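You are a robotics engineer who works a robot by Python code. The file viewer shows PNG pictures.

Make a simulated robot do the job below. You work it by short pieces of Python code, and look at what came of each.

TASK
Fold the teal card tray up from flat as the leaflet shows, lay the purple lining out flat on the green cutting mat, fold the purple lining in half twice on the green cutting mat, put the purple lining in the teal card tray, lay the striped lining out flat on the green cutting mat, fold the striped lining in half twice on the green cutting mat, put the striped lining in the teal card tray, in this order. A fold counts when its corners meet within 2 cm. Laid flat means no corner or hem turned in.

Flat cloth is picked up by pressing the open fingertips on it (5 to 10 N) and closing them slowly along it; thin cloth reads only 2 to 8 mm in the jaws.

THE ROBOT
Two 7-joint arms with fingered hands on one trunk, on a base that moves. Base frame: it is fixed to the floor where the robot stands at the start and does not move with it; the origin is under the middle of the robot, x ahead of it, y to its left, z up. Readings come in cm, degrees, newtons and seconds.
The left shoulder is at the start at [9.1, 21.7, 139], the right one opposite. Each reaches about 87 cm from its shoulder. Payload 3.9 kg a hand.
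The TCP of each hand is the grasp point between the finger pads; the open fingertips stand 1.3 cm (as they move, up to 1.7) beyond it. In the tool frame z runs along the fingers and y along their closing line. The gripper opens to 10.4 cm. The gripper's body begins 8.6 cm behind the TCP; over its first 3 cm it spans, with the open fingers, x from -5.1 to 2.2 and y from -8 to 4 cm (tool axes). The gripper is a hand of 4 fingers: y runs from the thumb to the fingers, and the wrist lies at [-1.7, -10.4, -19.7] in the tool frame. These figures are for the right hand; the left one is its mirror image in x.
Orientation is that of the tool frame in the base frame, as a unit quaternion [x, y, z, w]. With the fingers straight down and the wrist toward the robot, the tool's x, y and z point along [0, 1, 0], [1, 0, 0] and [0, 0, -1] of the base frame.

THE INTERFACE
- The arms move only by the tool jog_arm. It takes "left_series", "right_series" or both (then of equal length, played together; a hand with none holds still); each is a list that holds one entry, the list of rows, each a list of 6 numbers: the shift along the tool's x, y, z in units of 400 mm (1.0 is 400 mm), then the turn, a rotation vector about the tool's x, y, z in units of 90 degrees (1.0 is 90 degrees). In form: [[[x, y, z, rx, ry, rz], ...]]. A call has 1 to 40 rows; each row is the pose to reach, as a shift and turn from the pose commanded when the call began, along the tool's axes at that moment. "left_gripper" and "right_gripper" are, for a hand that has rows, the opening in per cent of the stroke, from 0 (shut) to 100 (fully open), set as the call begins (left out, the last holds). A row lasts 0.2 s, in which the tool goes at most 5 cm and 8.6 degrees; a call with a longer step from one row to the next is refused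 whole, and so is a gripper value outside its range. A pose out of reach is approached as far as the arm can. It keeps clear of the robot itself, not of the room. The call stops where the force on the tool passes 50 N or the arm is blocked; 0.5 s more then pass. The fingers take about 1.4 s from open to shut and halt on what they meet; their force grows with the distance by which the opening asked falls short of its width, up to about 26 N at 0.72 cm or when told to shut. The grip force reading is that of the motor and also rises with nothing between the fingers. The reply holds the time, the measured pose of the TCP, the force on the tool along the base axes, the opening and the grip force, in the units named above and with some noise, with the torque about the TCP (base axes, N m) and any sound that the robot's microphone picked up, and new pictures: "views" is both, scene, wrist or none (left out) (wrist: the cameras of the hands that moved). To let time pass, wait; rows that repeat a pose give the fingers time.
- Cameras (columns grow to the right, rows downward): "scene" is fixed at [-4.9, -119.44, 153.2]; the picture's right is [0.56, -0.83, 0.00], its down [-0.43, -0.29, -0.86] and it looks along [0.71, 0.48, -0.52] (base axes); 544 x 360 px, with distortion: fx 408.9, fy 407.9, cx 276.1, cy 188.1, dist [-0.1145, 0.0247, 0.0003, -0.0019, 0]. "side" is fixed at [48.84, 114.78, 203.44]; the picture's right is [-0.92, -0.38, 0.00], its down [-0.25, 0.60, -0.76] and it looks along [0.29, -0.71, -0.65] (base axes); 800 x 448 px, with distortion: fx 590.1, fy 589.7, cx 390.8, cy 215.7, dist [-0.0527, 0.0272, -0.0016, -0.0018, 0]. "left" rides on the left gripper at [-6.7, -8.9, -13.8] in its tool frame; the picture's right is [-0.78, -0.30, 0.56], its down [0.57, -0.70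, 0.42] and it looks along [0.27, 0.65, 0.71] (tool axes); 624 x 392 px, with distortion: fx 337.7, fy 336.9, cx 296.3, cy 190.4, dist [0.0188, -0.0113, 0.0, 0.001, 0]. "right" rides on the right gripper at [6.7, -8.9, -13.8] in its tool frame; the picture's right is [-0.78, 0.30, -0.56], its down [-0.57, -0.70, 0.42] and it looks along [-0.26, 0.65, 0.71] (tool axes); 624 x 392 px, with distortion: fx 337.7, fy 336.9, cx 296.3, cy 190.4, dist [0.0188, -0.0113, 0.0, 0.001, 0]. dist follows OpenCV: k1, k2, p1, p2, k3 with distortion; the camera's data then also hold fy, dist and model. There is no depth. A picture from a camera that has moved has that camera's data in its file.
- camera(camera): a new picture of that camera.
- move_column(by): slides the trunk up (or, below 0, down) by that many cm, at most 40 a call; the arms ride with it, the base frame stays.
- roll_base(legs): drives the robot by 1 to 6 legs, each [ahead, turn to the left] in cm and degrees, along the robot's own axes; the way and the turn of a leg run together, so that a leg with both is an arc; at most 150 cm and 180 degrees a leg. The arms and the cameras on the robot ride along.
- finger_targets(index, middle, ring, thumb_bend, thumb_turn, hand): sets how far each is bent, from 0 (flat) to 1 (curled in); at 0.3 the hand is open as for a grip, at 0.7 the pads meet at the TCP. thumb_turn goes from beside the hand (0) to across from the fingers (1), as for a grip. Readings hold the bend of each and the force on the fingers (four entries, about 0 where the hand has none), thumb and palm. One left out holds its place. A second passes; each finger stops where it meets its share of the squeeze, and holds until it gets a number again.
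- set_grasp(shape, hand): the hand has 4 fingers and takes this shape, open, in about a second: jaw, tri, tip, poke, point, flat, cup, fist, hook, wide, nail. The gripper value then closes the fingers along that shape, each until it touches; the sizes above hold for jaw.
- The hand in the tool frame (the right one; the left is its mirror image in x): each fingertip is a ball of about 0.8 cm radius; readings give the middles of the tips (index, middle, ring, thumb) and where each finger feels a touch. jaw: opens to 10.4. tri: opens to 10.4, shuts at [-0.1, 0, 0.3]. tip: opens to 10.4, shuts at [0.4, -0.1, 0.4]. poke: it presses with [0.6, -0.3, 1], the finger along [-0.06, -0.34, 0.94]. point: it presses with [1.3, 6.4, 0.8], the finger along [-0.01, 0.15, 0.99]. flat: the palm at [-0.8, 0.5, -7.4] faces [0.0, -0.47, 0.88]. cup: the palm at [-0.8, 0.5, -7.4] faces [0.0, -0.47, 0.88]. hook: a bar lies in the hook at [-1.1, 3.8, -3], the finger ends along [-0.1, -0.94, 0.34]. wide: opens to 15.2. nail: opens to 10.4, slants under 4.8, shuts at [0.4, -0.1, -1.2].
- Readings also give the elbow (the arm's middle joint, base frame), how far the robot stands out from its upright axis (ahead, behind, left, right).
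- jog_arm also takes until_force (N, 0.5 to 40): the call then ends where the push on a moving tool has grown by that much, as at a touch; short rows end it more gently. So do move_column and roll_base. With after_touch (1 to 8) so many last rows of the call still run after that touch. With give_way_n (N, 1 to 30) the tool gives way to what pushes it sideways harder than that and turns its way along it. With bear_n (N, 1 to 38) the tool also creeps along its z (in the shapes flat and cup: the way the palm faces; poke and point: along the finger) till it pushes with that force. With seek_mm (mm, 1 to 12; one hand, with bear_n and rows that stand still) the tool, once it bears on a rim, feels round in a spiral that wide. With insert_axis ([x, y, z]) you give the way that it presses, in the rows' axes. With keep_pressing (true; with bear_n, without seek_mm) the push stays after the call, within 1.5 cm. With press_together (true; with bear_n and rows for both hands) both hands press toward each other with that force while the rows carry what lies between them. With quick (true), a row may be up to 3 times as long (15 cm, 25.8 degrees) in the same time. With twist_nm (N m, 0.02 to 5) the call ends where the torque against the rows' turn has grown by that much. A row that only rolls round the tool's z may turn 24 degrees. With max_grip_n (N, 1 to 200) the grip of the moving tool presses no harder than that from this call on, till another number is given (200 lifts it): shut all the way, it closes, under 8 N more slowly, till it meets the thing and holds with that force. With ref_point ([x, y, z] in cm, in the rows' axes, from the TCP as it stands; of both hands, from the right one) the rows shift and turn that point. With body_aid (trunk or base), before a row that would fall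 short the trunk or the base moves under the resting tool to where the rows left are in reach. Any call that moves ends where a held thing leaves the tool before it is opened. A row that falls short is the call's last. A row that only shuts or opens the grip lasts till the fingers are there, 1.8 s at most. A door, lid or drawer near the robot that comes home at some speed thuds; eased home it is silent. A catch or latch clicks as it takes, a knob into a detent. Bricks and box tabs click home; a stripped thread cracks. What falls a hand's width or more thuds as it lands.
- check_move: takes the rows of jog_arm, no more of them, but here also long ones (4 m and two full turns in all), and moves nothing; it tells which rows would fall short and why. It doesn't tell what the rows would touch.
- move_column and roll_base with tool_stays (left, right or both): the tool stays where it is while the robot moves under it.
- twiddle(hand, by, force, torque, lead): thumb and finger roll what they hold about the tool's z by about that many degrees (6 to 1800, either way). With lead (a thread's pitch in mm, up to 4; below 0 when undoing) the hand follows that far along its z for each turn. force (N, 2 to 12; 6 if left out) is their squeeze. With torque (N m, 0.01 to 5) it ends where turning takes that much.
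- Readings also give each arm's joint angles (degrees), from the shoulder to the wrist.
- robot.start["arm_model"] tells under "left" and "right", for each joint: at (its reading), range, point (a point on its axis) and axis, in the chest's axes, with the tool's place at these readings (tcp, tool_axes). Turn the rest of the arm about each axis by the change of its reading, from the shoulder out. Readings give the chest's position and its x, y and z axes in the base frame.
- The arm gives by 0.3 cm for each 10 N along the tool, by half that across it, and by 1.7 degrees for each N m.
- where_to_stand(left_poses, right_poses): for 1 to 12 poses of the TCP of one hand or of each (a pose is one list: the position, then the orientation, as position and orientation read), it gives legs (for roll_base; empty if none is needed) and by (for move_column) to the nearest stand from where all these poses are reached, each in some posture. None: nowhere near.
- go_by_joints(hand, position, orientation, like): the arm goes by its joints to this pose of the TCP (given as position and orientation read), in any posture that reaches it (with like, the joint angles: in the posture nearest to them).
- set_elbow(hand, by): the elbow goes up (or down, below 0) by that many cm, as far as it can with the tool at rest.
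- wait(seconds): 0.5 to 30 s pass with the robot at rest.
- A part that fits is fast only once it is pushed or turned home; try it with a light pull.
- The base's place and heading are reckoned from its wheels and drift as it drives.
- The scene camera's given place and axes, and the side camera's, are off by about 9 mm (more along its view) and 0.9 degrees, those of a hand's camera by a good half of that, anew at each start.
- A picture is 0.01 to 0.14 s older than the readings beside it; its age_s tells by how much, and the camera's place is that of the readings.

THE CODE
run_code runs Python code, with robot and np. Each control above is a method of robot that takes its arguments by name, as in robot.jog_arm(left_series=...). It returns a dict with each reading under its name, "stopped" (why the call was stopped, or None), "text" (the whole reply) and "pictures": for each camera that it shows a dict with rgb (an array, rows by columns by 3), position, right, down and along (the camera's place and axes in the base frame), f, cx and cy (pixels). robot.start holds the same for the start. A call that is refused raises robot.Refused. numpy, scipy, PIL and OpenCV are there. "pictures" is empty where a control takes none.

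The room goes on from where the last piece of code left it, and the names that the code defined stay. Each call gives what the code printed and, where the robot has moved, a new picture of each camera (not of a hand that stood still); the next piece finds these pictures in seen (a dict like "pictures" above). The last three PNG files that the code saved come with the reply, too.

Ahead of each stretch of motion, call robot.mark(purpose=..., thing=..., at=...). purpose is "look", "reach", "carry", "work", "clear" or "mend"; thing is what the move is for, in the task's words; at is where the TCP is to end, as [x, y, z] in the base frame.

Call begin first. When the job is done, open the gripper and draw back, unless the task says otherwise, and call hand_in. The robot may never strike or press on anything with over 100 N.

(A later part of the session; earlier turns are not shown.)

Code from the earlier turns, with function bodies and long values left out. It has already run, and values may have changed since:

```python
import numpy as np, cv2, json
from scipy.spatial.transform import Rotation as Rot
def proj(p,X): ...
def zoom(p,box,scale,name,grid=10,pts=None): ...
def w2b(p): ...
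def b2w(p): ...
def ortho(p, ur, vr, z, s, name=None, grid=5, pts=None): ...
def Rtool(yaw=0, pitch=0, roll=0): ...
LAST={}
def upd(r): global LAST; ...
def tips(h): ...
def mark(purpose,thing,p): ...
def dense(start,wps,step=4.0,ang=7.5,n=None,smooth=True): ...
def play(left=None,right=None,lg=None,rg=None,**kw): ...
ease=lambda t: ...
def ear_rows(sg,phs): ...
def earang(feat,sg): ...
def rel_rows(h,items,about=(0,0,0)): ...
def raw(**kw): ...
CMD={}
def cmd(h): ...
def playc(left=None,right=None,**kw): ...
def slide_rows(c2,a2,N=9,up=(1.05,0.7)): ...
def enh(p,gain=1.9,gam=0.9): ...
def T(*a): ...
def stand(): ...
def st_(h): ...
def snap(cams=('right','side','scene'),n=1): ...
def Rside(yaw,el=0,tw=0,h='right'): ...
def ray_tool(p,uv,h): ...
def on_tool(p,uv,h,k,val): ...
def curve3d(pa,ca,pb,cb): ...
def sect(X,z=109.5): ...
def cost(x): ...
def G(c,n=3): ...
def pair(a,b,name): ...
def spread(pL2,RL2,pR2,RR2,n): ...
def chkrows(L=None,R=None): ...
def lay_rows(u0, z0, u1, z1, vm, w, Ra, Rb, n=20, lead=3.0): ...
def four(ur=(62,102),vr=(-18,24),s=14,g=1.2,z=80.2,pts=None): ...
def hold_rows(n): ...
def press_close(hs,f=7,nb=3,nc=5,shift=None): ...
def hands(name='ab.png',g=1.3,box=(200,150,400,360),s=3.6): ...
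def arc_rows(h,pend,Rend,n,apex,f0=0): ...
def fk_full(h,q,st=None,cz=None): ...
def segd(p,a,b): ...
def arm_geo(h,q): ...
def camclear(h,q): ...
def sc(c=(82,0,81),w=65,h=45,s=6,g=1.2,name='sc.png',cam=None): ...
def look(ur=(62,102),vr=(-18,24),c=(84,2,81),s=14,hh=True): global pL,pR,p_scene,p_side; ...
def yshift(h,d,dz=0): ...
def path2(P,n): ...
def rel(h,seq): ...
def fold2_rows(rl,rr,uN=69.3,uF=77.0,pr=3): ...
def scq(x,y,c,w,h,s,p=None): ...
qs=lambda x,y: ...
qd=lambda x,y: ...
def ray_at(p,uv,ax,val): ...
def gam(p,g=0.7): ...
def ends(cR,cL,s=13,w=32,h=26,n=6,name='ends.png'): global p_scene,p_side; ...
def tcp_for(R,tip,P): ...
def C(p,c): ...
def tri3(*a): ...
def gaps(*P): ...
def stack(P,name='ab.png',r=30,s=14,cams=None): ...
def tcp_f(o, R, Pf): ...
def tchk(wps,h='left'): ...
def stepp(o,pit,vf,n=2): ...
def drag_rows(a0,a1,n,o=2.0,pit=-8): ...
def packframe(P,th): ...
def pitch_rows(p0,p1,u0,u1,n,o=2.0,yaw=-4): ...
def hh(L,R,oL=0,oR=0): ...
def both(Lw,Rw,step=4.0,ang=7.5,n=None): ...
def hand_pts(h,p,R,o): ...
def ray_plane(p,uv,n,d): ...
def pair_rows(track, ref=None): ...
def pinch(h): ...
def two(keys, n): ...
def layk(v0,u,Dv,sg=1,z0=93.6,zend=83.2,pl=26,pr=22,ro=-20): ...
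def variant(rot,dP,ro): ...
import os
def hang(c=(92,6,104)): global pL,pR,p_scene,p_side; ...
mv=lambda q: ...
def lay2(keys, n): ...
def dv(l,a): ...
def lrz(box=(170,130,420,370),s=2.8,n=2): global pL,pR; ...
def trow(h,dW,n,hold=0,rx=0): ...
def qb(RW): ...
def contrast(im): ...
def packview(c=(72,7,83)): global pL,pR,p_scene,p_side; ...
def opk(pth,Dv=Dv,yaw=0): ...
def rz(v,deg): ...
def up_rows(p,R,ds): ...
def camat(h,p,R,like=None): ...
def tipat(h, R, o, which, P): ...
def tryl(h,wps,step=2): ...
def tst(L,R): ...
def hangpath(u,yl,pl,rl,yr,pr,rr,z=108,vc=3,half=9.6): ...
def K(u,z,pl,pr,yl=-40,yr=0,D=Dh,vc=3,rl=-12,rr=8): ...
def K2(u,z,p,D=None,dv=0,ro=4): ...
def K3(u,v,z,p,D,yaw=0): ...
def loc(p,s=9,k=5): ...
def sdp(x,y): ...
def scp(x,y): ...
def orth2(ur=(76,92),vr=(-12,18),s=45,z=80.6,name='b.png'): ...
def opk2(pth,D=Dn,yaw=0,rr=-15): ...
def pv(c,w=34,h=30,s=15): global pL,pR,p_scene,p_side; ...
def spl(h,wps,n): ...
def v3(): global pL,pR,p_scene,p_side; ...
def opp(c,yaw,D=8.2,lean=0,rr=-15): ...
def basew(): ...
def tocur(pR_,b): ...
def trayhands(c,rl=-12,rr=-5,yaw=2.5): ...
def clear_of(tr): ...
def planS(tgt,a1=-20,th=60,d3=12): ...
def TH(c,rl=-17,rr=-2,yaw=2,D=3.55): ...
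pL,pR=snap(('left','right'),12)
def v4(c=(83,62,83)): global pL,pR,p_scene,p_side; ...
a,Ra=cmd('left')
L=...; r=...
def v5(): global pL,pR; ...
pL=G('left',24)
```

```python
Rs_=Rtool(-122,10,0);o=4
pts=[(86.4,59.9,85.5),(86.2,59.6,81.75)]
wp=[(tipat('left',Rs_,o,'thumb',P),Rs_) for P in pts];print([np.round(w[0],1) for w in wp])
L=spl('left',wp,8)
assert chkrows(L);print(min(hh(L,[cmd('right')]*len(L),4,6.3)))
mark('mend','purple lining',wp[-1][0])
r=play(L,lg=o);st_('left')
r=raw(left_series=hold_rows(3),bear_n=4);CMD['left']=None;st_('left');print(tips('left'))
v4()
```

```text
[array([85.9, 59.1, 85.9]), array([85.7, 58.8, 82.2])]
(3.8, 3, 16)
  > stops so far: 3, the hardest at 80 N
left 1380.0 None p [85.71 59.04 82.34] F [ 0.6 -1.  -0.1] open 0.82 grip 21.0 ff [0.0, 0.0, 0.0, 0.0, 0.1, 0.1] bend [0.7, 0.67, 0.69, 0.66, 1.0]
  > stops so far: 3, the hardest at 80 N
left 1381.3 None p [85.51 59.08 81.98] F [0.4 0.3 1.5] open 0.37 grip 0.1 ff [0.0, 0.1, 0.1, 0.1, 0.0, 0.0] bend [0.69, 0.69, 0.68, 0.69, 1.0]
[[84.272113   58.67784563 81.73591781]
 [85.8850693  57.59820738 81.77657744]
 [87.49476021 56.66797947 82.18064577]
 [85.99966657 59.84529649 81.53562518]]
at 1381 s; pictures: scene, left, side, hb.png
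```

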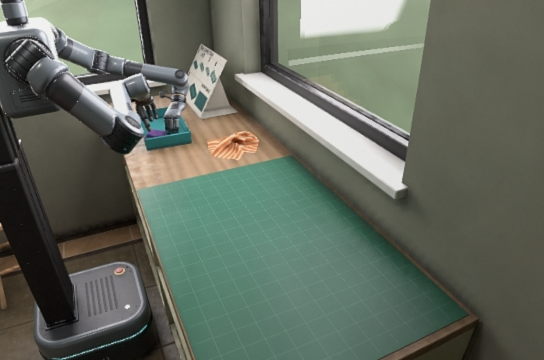

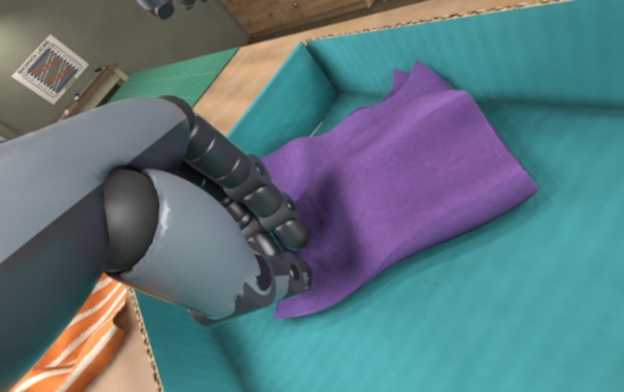

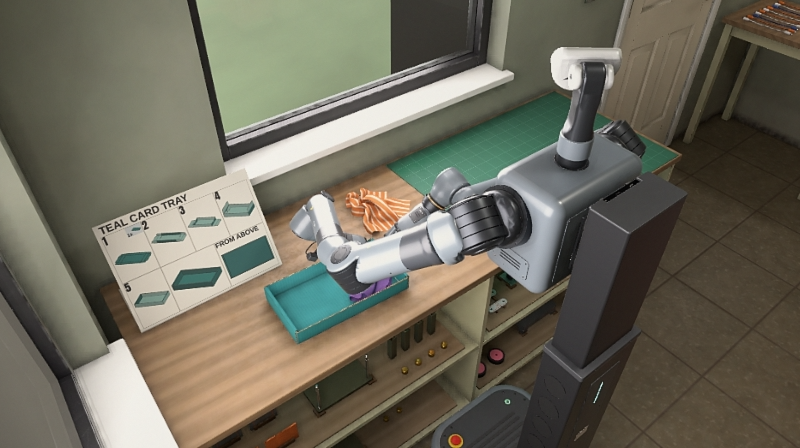

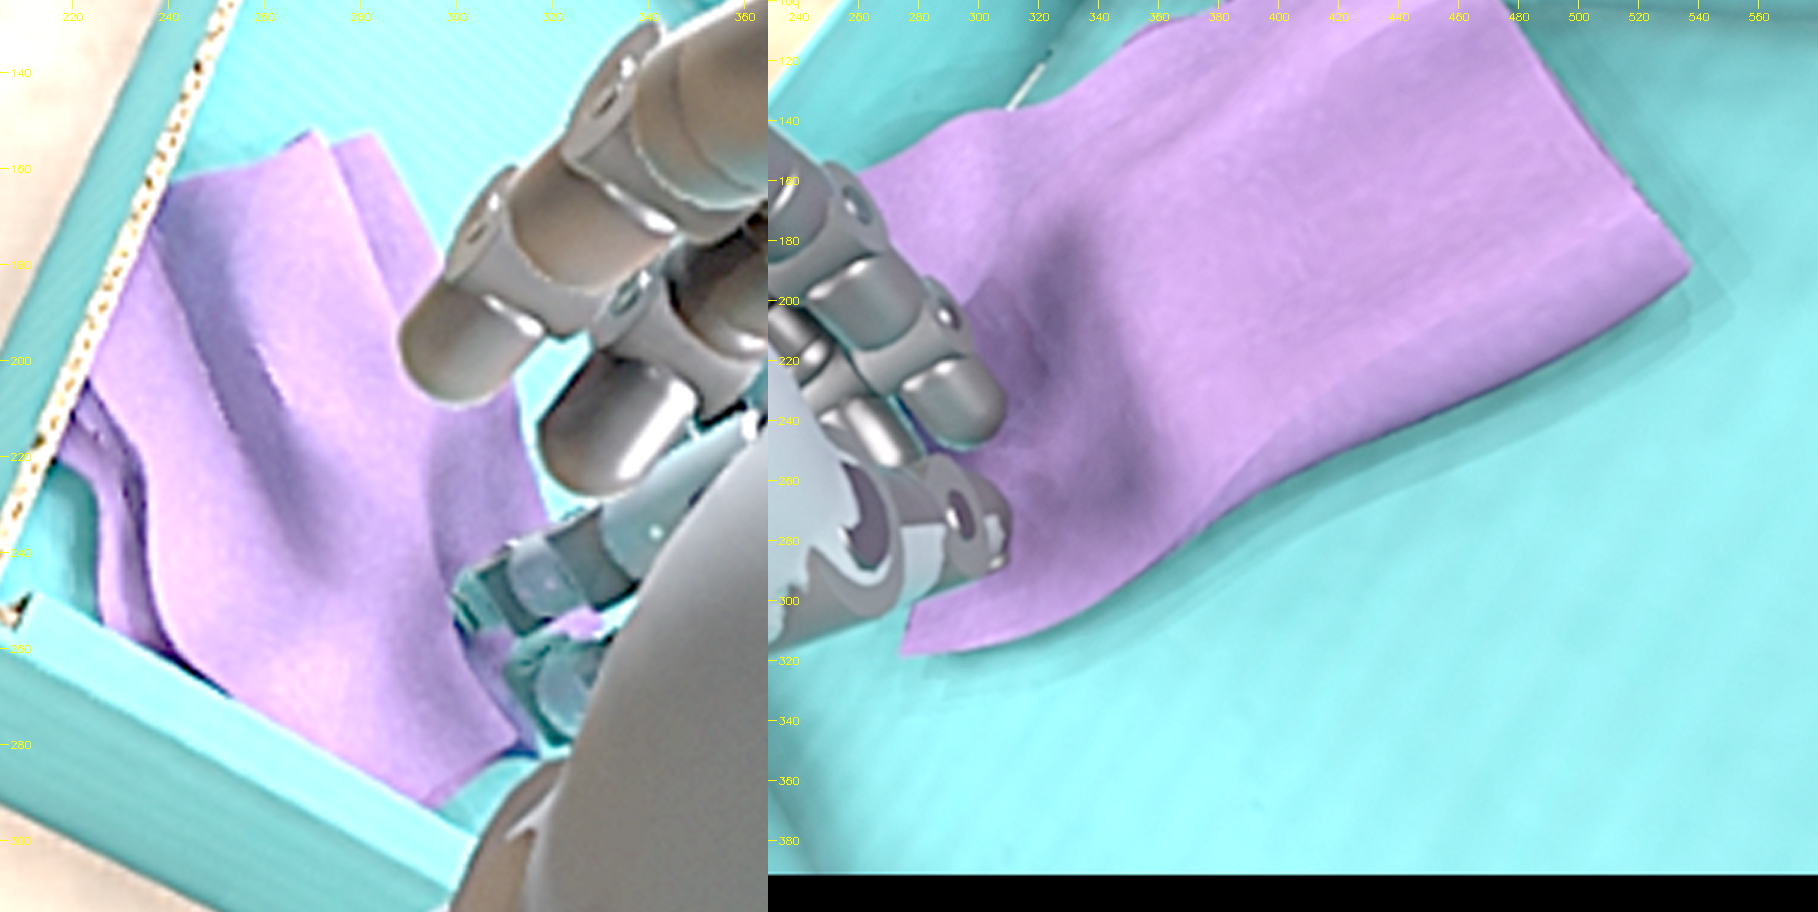

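```python
a,Ra=cmd('left');Rn=Rot.from_euler('z',13,degrees=True)*Ra
th=tips('left')[3];tt=Ra.inv().apply(th-a);tgt=np.array((87.1,65.4,th[2]))-Rn.apply(tt)
L=[(a,Ra)]*2+dense((a,Ra),[(tgt,Rn)],n=8)
mark('mend','purple lining',tgt)
r=play(L,bear_n=4);CMD['left']=None;st_('left');print(tips('left'));v4()
```

```text
> stops so far: 3, the hardest at 80 N
left 1383.8 None p [86.85 64.1  81.76] F [-1.2 -3.1  9.3] open 0.51 grip 0.0 ff [0.0, 0.0, 0.0, 0.0, 0.2, 0.0] bend [0.69, 0.69, 0.68, 0.68, 1.0]
[[85.73208883 63.31463425 81.55430925]
 [87.5416395  62.73406852 81.56266255]
 [89.3171562  62.18756209 81.97323675]
 [87.03972202 64.93025438 81.40408602]]
at 1384 s; pictures: scene, left, side, hb.png
```

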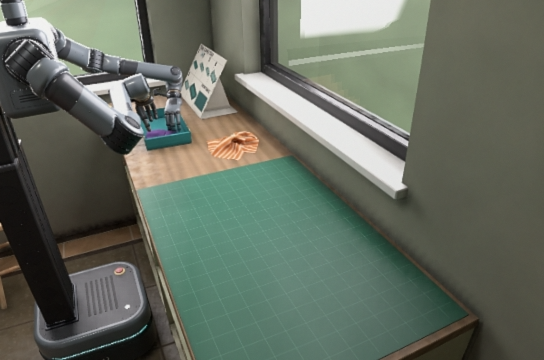

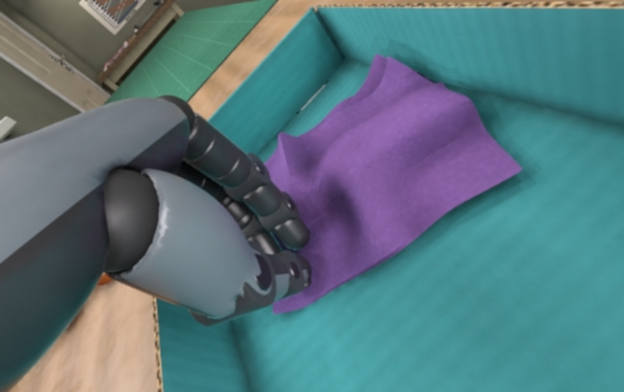

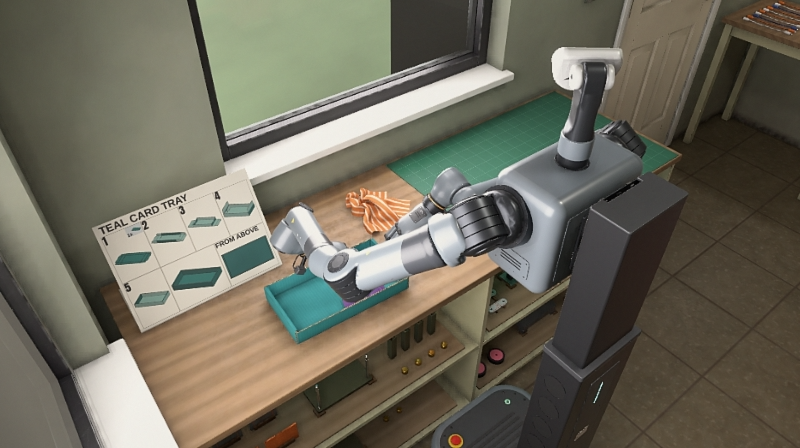

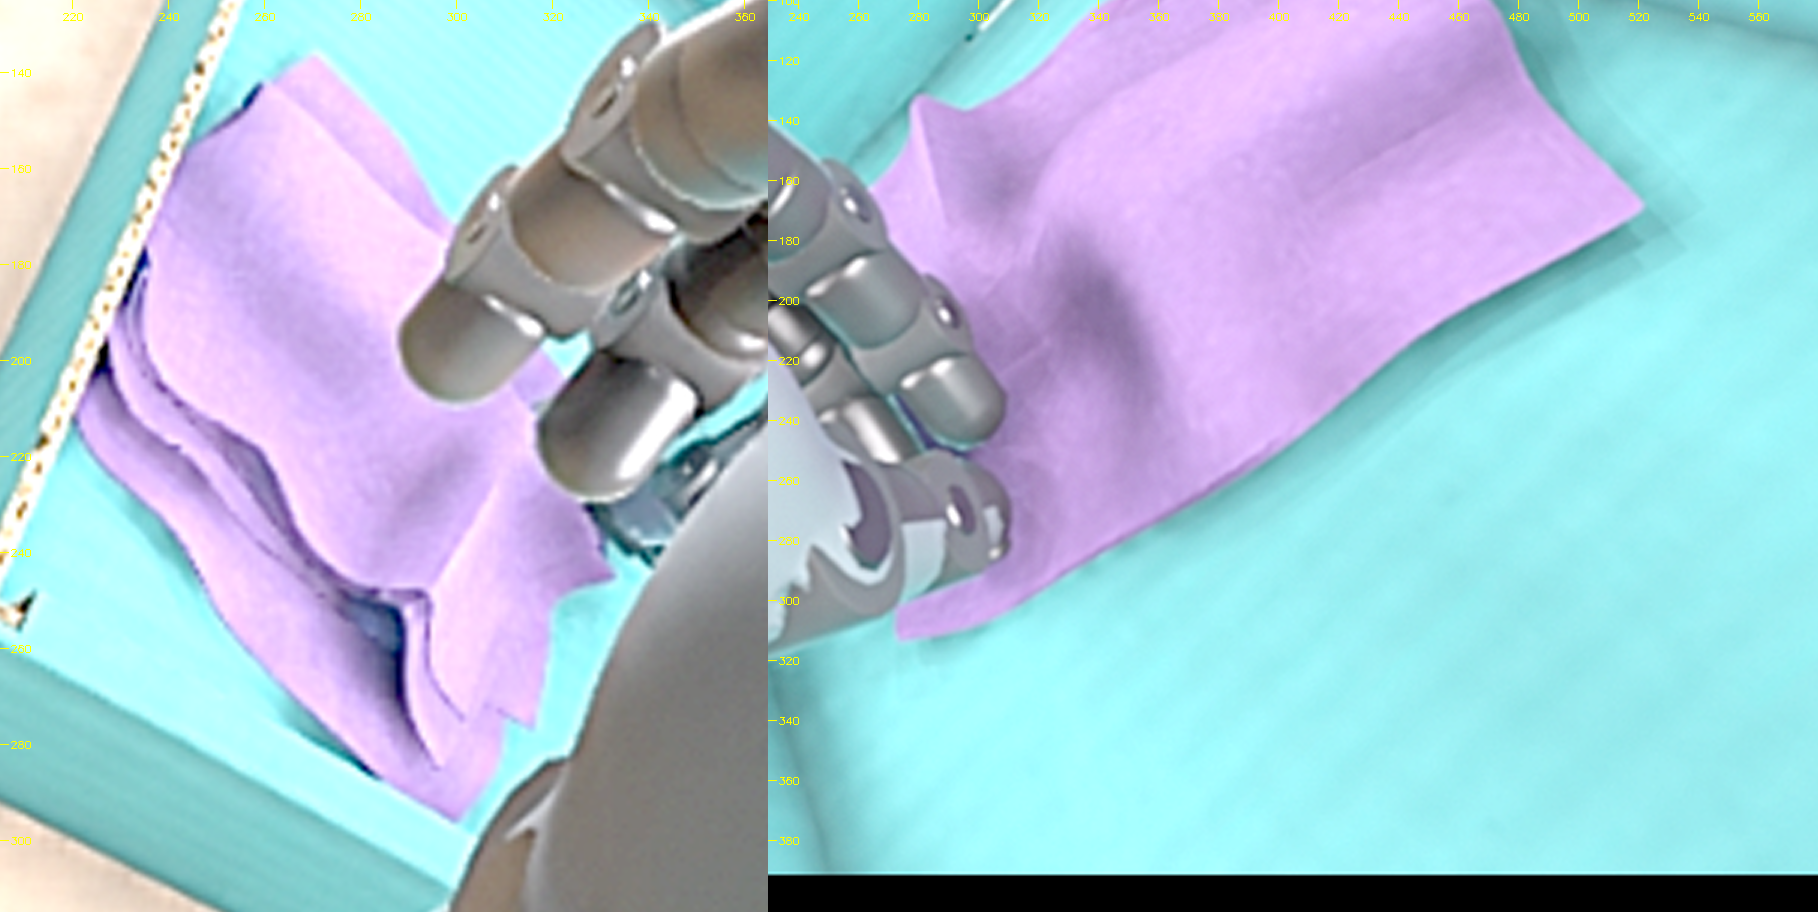

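```python
def crn(uvs,z=80.7): print([tuple(ray_at(pR,uv,2,z)[:2]) for uv in uvs])
crn([(300,296),(297,285),(302,275),(316,276)])
r=upd(robot.finger_targets(index=0.43,middle=0.43,ring=0.43,hand='left'));st_('left');print(tips('left'));v4()
```

```text
[(np.float64(85.3), np.float64(54.0)), (np.float64(84.7), np.float64(54.9)), (np.float64(85.2), np.float64(56.1)), (np.float64(87.1), np.float64(56.8))]
left 1385.1 None p [86.8  64.3  81.82] F [-0.5 -1.5 11.2] open 3.54 grip 0.1 ff [0.0, 0.0, 0.0, 0.0, 0.0, 0.1] bend [0.45, 0.44, 0.43, 0.71, 1.0]
[[84.50727745 60.84841639 82.17240457]
 [86.51458785 60.10355305 82.12786757]
 [88.55453897 59.24787548 82.46641644]
 [87.07640875 65.10075872 81.33332827]]
at 1385 s; pictures: scene, left, side, hb.png
```

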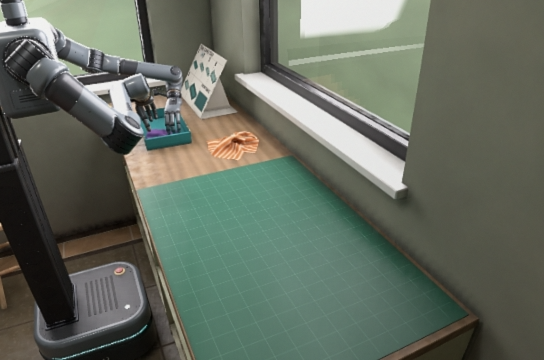

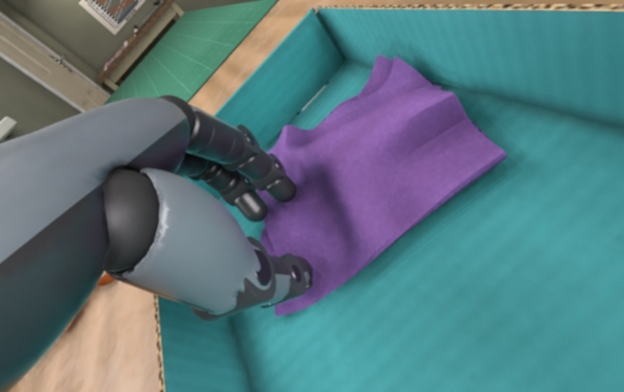

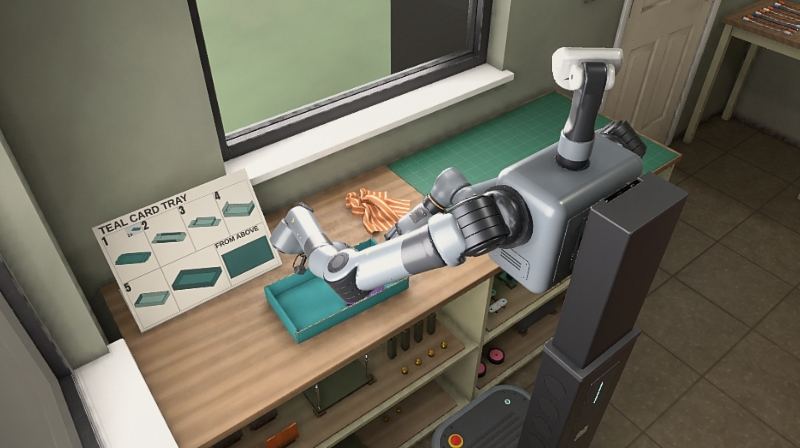

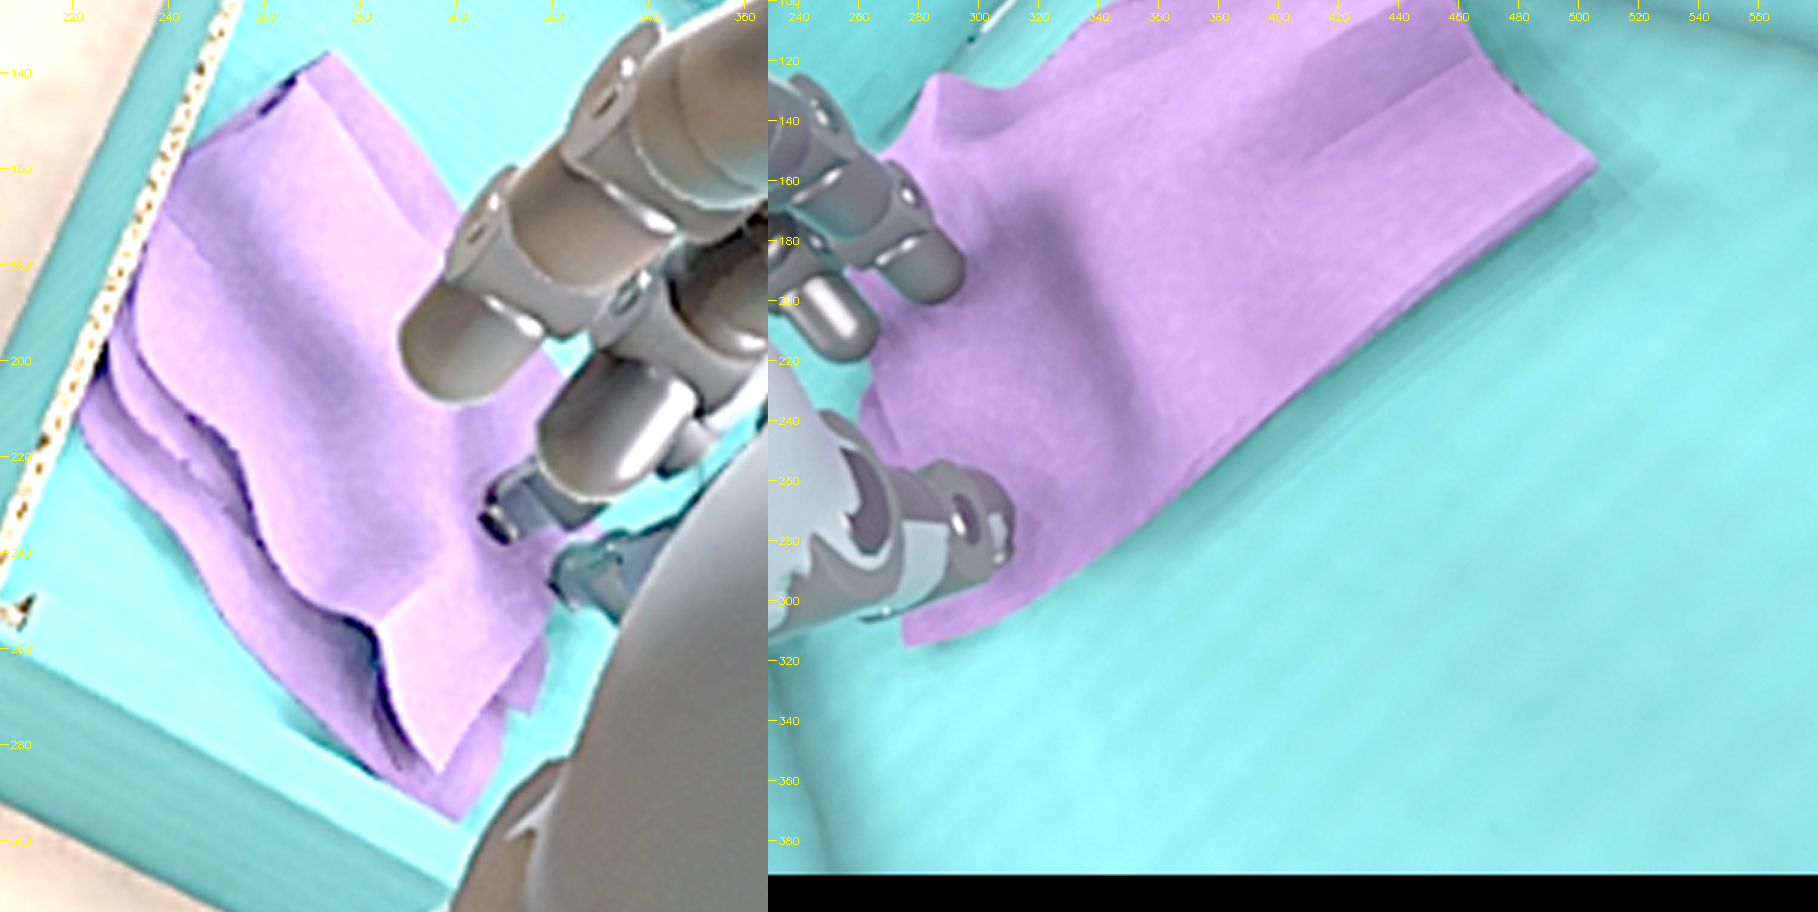

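```python
crn([(300,296),(290,286),(296,286),(315,273),(319,260)],80.5)
Rs_=Rtool(-101,0.3,0)
tcp=np.array((87.0,65.0,81.4))-Rs_.apply((0,-5.3,0.17));print(tcp)
CMD['left']=None;a,Ra=cmd('left')
mark('mend','purple lining',tcp)
L=spl('left',[(a+(0,0,2.6),Ra),(tcp+(0,0.8,3.2),Rs_)],6)
assert chkrows(L);r=play(L);st_('left')
if r['stopped']:
    CMD['left']=None;a,Ra=cmd('left');L=spl('left',[((a[0],a[1],84.3),Ra),(tcp+(0,0.8,3.2),Rs_)],5);r=play(L);st_('left')
r=upd(robot.finger_targets(index=0.86,middle=0.62,ring=0.86,thumb_bend=0.35,hand='left'));st_('left');print(tips('left'),LAST['left_fingertips']);v4()
```

```text
[(np.float64(85.4), np.float64(54.1)), (np.float64(84.1), np.float64(54.6)), (np.float64(84.8), np.float64(54.9)), (np.float64(87.1), np.float64(57.1)), (np.float64(87.5), np.float64(58.8))]
[85.98889603 59.798321   81.59774828]
  > stops so far: 3, the hardest at 80 N
  > stopped in row 4 (left hand): the held thing left the tool; the commanded pose is now the measured one
left 1386.3 stopped in row 4 (left hand): the held thing left the tool; the commanded pose is now the measured one p [86.9  64.32 83.43] F [ 0.1  0.6 -0.2] open 4.81 grip 0.1 ff [0.1, 0.0, 0.0, 0.0, 0.1, 0.0] bend [0.43, 0.44, 0.43, 0.68, 1.0]
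  > stops so far: 3, the hardest at 80 N
left 1387.7 None p [85.75 60.7  84.88] F [-0.8 -0.6  0.2] open 4.81 grip 0.0 ff [0.0, 0.0, 0.0, 0.1, 0.0, 0.0] bend [0.43, 0.44, 0.43, 0.68, 1.0]
left 1388.9 None p [85.74 60.74 84.88] F [ 0.3  0.3 -0.4] open 4.14 grip 0.0 ff [0.1, 0.0, 0.0, 0.0, 0.0, 0.1] bend [0.75, 0.62, 0.74, 0.35, 1.0]
[[85.02457177 60.78233336 85.4004512 ]
 [86.40522537 58.73160357 84.46188688]
 [88.6088121  59.98937712 85.90189078]
 [87.40537326 65.89468902 84.67615574]] [[-0.71, 0.1, -0.52], [1.04, 1.84, 0.43], [2.96, 0.19, -1.02], [0.64, -5.38, 0.17]]
at 1389 s; pictures: scene, left, side, hb.png
```

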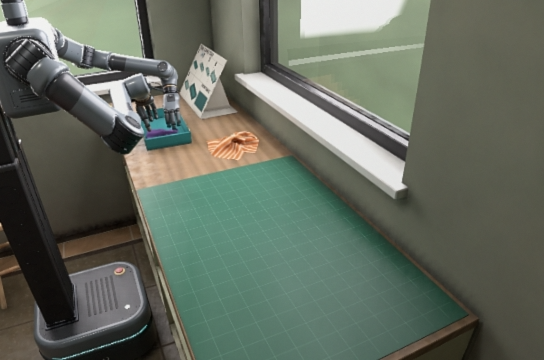

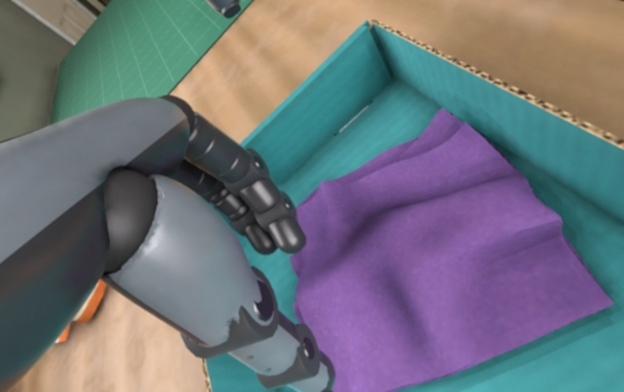

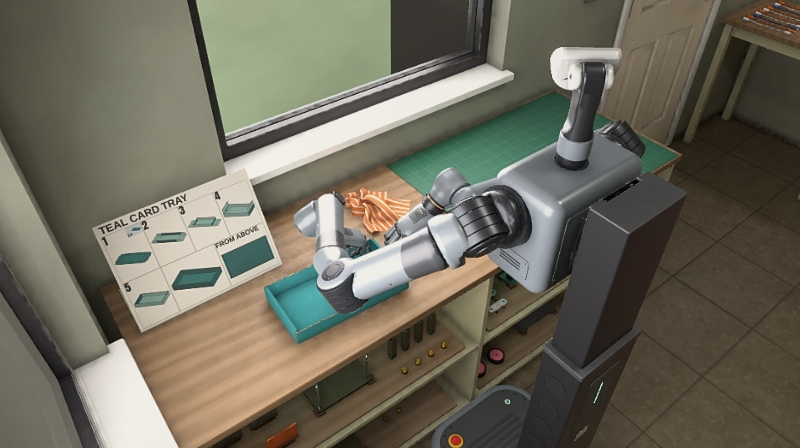

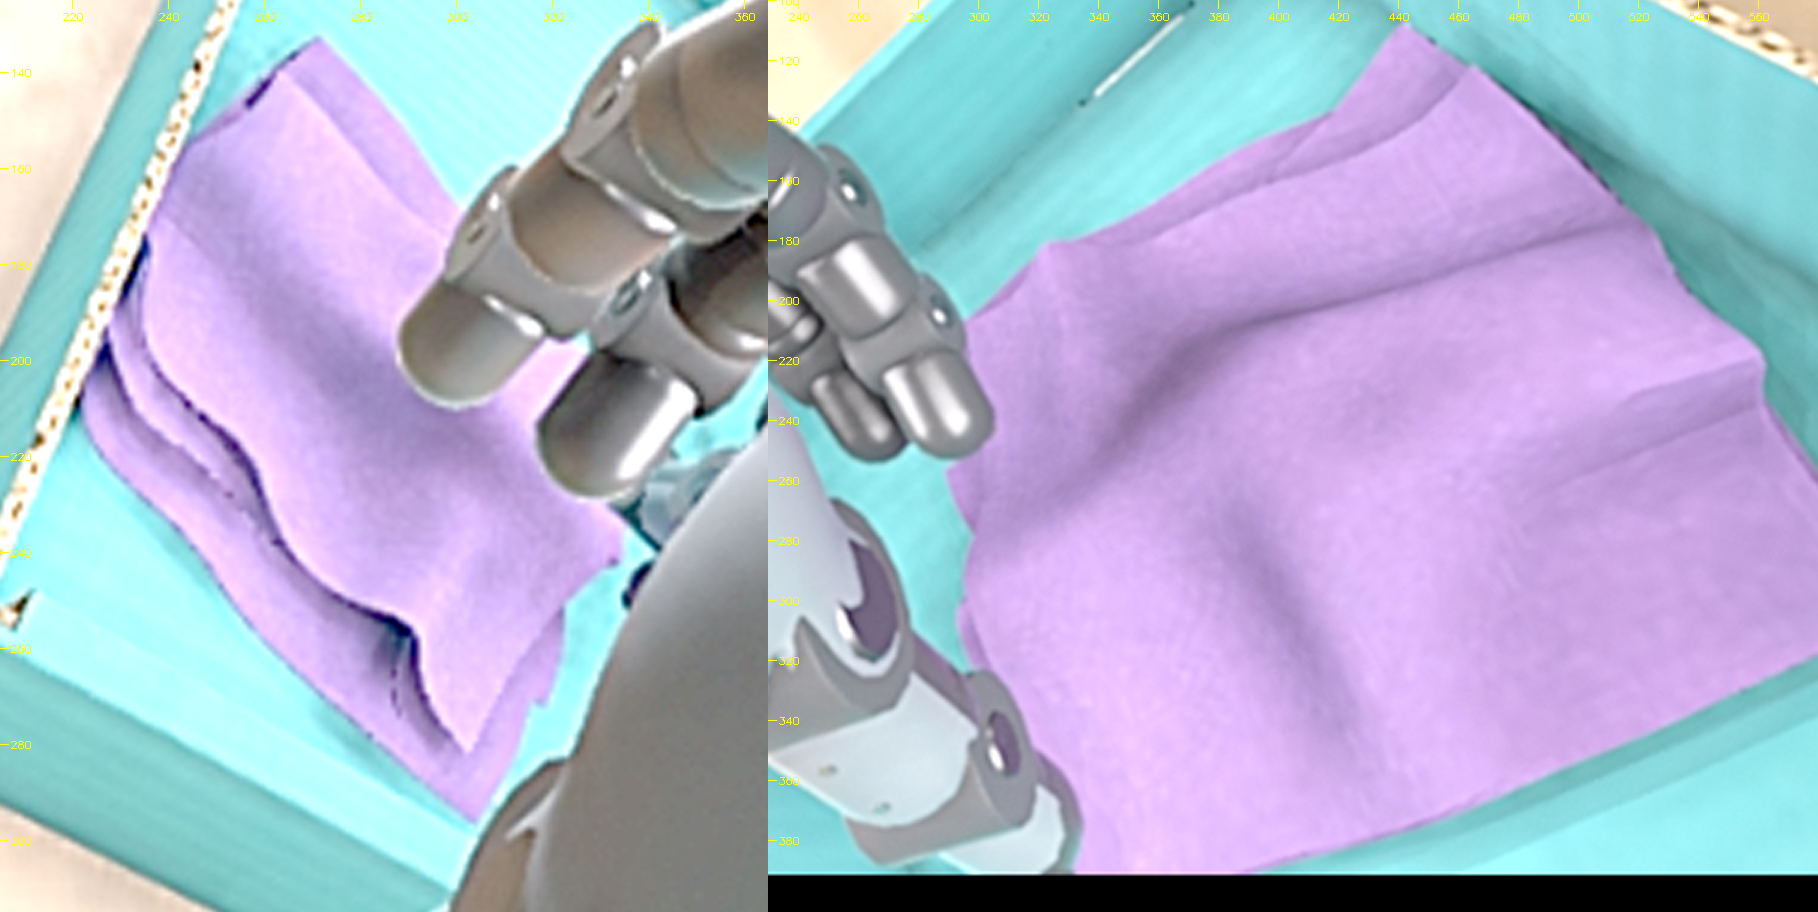

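```python
crn([(304,296),(298,283),(303,282),(319,272),(322,255),(311,266)],80.5)
print(ray_at(pL,(290,258),2,80.5),ray_at(pL,(296,276),2,80.5),np.round(proj(pR,w2b(tips('left')[1])),1))
def cop(h):
    F=np.array(LAST[h+'_contact_force']);M=np.array(LAST[h+'_wrist_torque'])*100
    F=np.ravel(b2w(F));M=np.ravel(b2w(M))
    return np.round(F,1),np.round([-M[1]/F[2],M[0]/F[2]],1)
CMD['left']=None;Rs_=Rtool(-97,-0.3,0)
tcp=np.array((86.95,57.95,81.35))-Rs_.apply((1.04,1.84,0.43));print(tcp,tcp+Rs_.apply((0.64,-5.38,0.17)))
L=spl('left',[(tcp+(0,0,1.2),Rs_),(tcp,Rs_)],6)
r=play(L);st_('left')
r=raw(left_series=hold_rows(4),bear_n=7);CMD['left']=None;st_('left');print(tips('left'),cop('left'));v4()
```

```text
[(np.float64(86.0), np.float64(54.2)), (np.float64(85.1), np.float64(55.2)), (np.float64(85.7), np.float64(55.5)), (np.float64(87.7), np.float64(57.4)), (np.float64(87.9), np.float64(59.5)), (np.float64(86.5), np.float64(57.6))]
[87.3 57.6 80.5] [87.6 58.9 80.5] [[339.9 244.4]]
[86.14171414 59.90076932 81.78962828] [87.43270023 65.16348152 81.64780009]
  > stops so far: 3, the hardest at 80 N
left 1390.6 None p [86.23 59.93 81.94] F [-0.4  0.5 -0.1] open 3.52 grip 0.1 ff [0.0, 0.0, 0.1, 0.0, 0.1, 0.1] bend [0.86, 0.62, 0.86, 0.35, 1.0]
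  > stops so far: 3, the hardest at 80 N
left 1391.6 None p [86.29 59.65 81.55] F [-1.3 -0.5  5.8] open 3.59 grip 0.1 ff [0.0, 0.0, 0.1, 0.0, 0.0, 0.1] bend [0.86, 0.64, 0.86, 0.35, 1.0]
[[85.88894905 61.21091001 84.49292429]
 [87.23323523 57.87298701 81.20840533]
 [89.32298827 60.87953967 84.86409587]
 [87.581588   64.91231922 81.39906856]] (array([-1.3, -0.5,  5.8]), array([ 0.5, -1.3]))
at 1392 s; pictures: scene, left, side, hb.png
```

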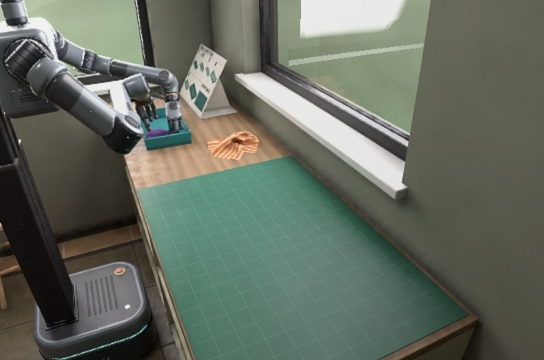

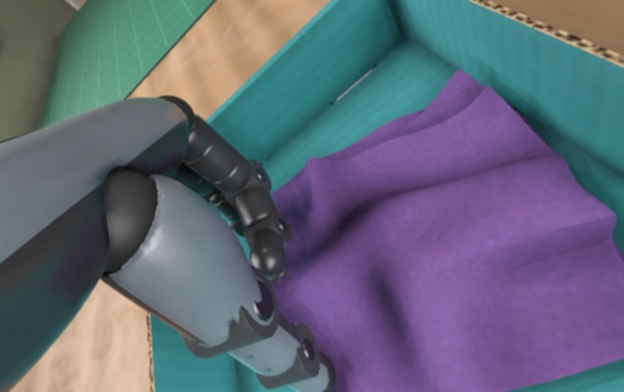

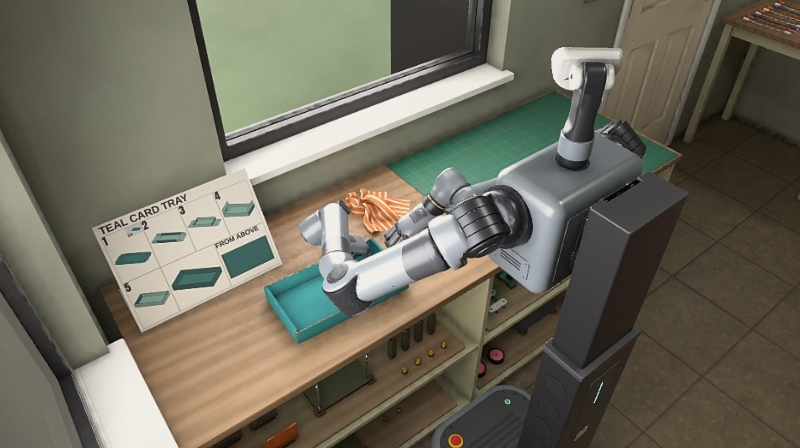

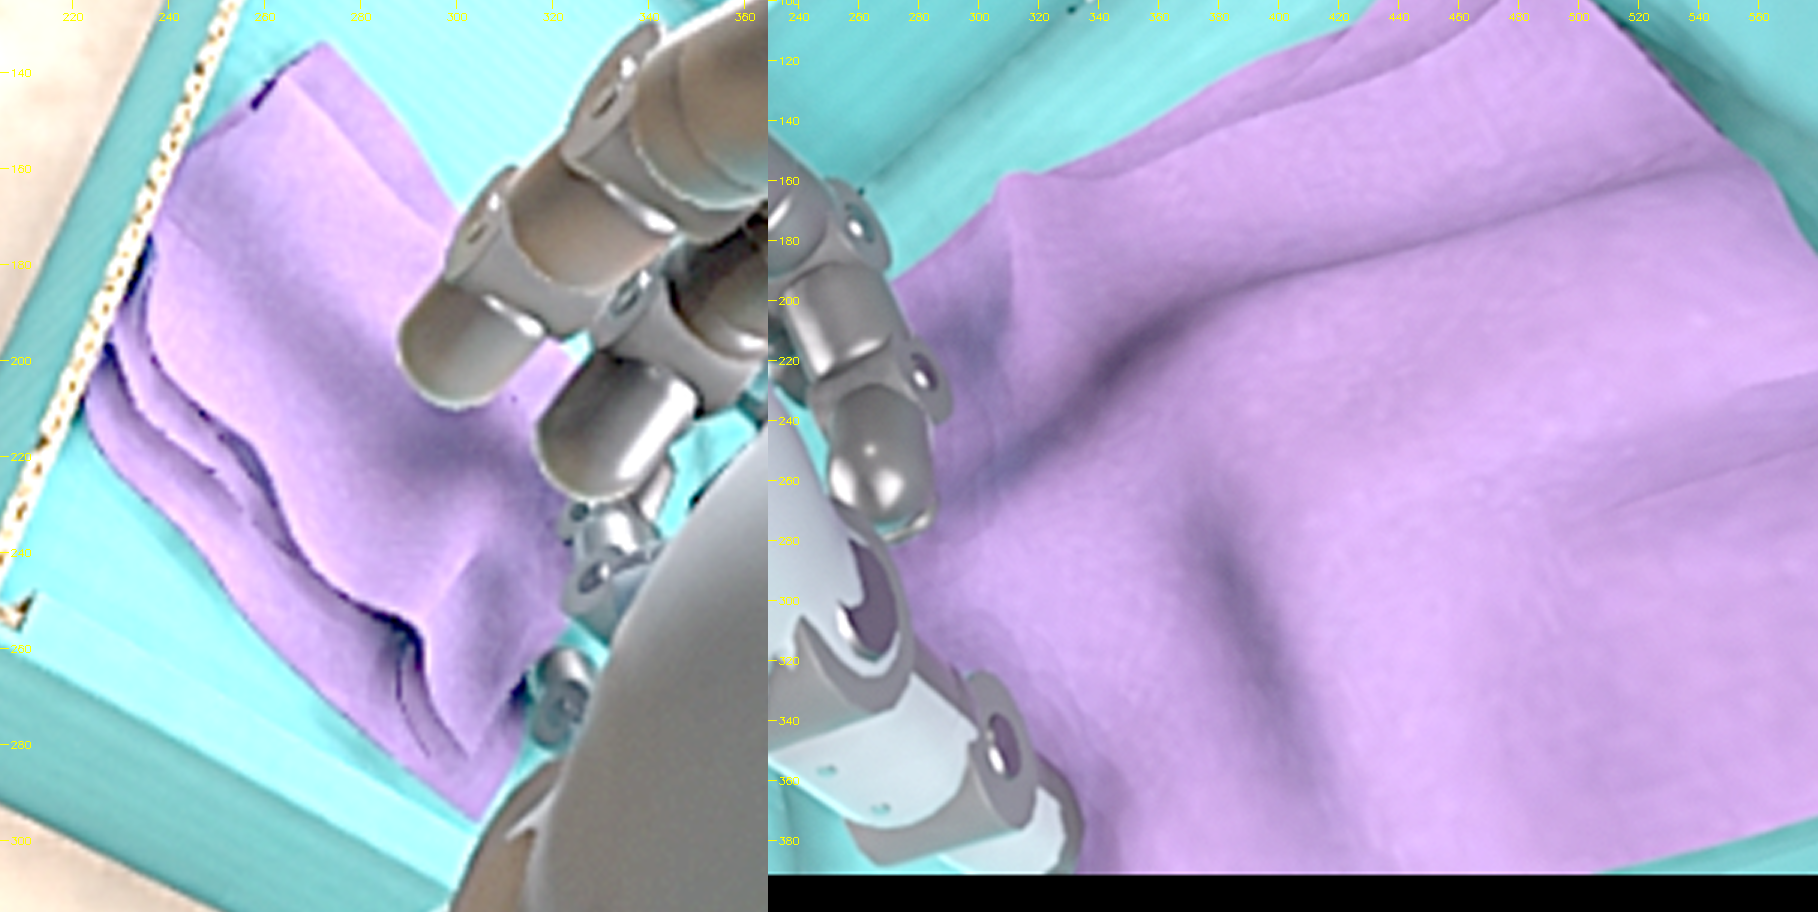

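```python
r=raw(left_series=trow('left',(0,0,0),2,2,rx=-1.8),bear_n=8);CMD['left']=None;st_('left');c=cop('left');print(tips('left')[[1,3]],c)
if 0.0<c[1][1]<4.2:
    r=upd(robot.finger_targets(middle=0.44,hand='left'));st_('left');print(tips('left')[[1,3]],cop('left'))
v4()
```

```text
> stops so far: 3, the hardest at 80 N
left 1392.6 None p [86.28 59.68 81.57] F [-1.2 -1.1  9.1] open 3.6 grip 0.0 ff [0.0, 0.1, 0.0, 0.1, 0.0, 0.0] bend [0.86, 0.63, 0.86, 0.35, 1.0]
[[87.22267068 57.89600994 81.25979751]
 [87.58486307 64.93699247 81.31708289]] (array([-1.2, -1.1,  9.1]), array([0.6, 3. ]))
left 1393.7 None p [86.3  59.71 81.57] F [-1.5 -0.4  9.4] open 3.57 grip 0.1 ff [0.0, 0.0, 0.0, 0.0, 0.1, 0.0] bend [0.86, 0.45, 0.86, 0.35, 1.0]
[[86.9779974  55.68391917 81.15527745]
 [87.59122442 64.97191506 81.32166578]] (array([-1.5, -0.4,  9.4]), array([1., 3.]))
at 1394 s; pictures: scene, side, hb.png
```

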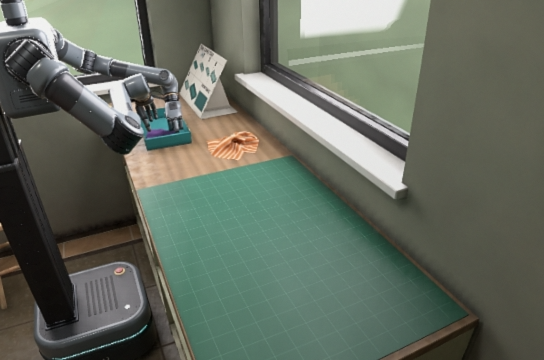

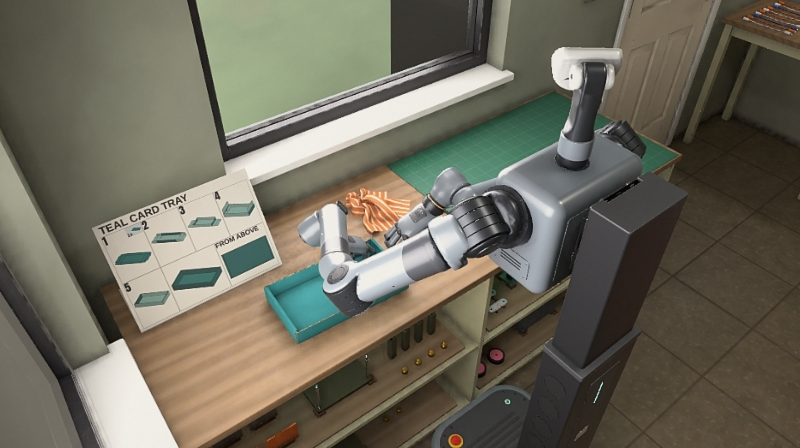

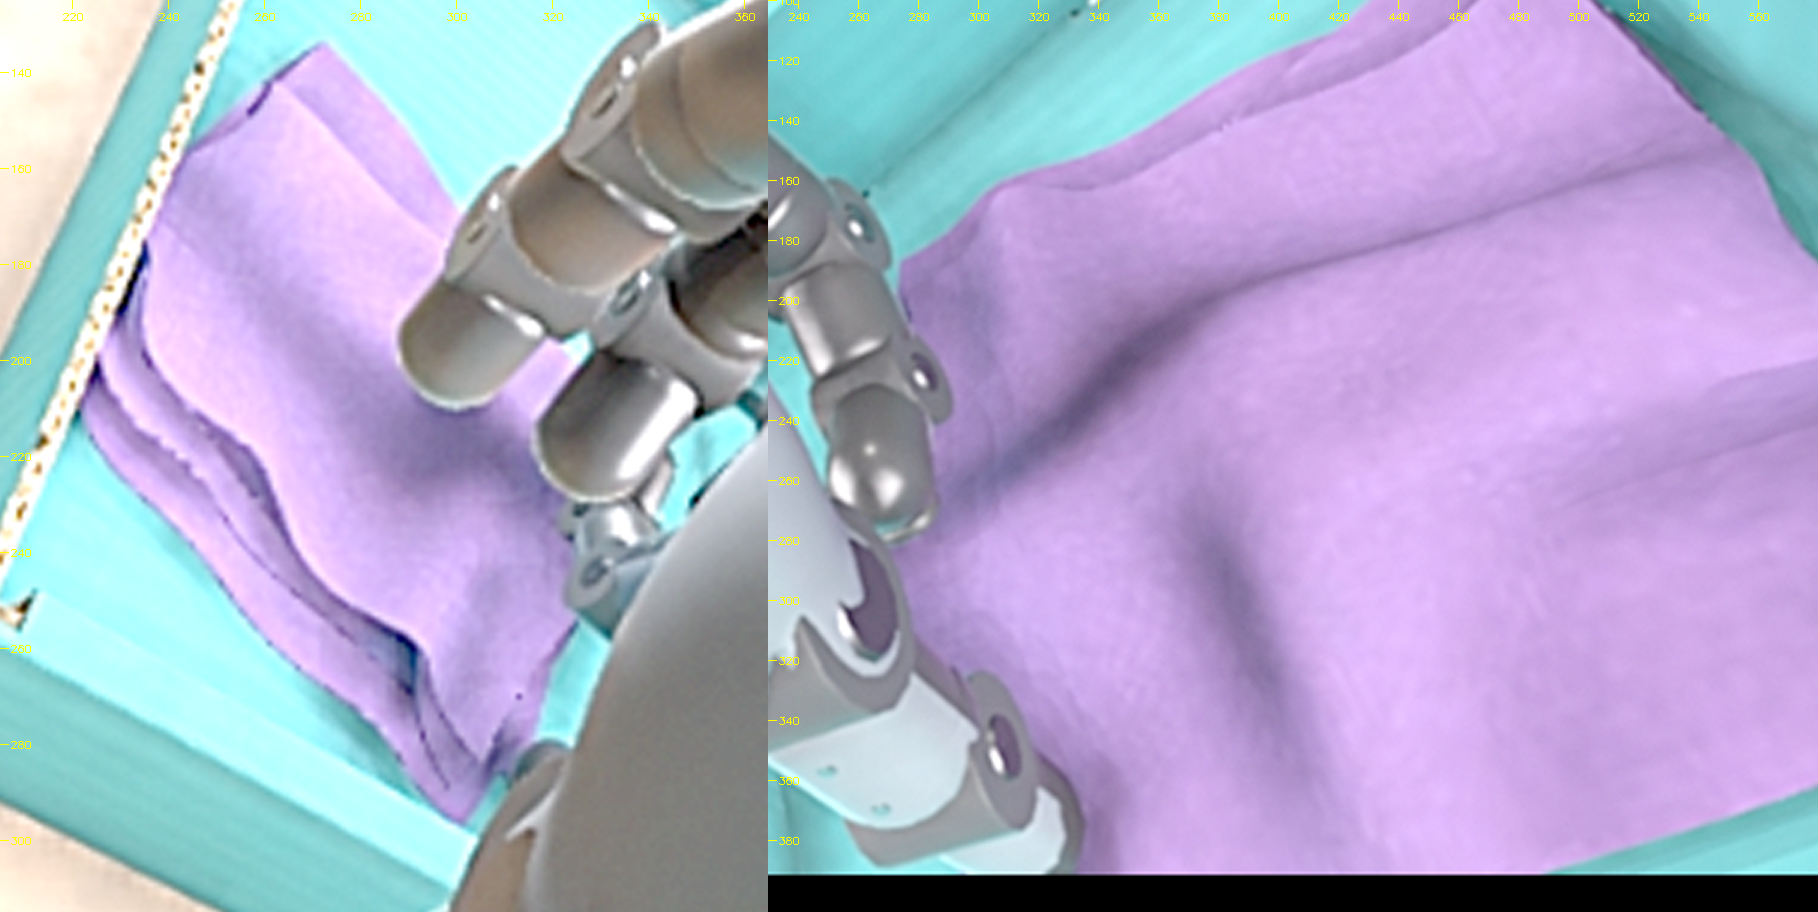

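```python
a,Ra=cmd('left');th=tips('left')[3];Rz=Rot.from_euler('z',-4.5,degrees=True)
tgt=th+Rz.apply(a-th);L=dense((a,Ra),[(tgt,Rz*Ra)],n=3)+[(tgt,Rz*Ra)]
r=play(L,bear_n=8);CMD['left']=None;st_('left');print(tips('left')[[1,3]],cop('left'))
mark('clear','purple lining',(89,64,90))
r=raw(left_series=trow('left',(0,0,2.2),4));CMD['left']=None;st_('left')
a,Ra=cmd('left')
L=spl('left',[((a[0],a[1],84.8),Ra),(np.array((89.5,63.5,90)),Rtool(-100,0,-2))],7)
assert chkrows(L);r=play(L);st_('left');v5()
```

```text
> stops so far: 3, the hardest at 80 N
left 1395.0 None p [85.94 59.83 81.66] F [-1.4 -0.2  6.8] open 3.57 grip 0.0 ff [0.0, 0.0, 0.0, 0.0, 0.1, 0.0] bend [0.86, 0.45, 0.86, 0.35, 1.0]
[[86.20016436 55.72400405 81.34426167]
 [87.61870904 64.97765351 81.37894318]] (array([-1.4, -0.2,  6.8]), array([1.4, 4.4]))
  > stops so far: 3, the hardest at 80 N
  > stopped in row 3 (left hand): the held thing left the tool; the commanded pose is now the measured one
left 1395.9 stopped in row 3 (left hand): the held thing left the tool; the commanded pose is now the measured one p [85.86 59.99 81.96] F [ 0.  -0.2  0.4] open 3.56 grip 0.0 ff [0.0, 0.0, 0.1, 0.0, 0.0, 0.0] bend [0.86, 0.44, 0.86, 0.35, 1.0]
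  > stops so far: 3, the hardest at 80 N
left 1397.7 None p [89.57 63.29 90.01] F [-0.1  0.   0.6] open 3.56 grip 0.1 ff [0.1, 0.0, 0.0, 0.0, 0.0, 0.1] bend [0.86, 0.44, 0.86, 0.35, 1.0]
at 1398 s; pictures: scene, left, side, hb.png, o.png
```

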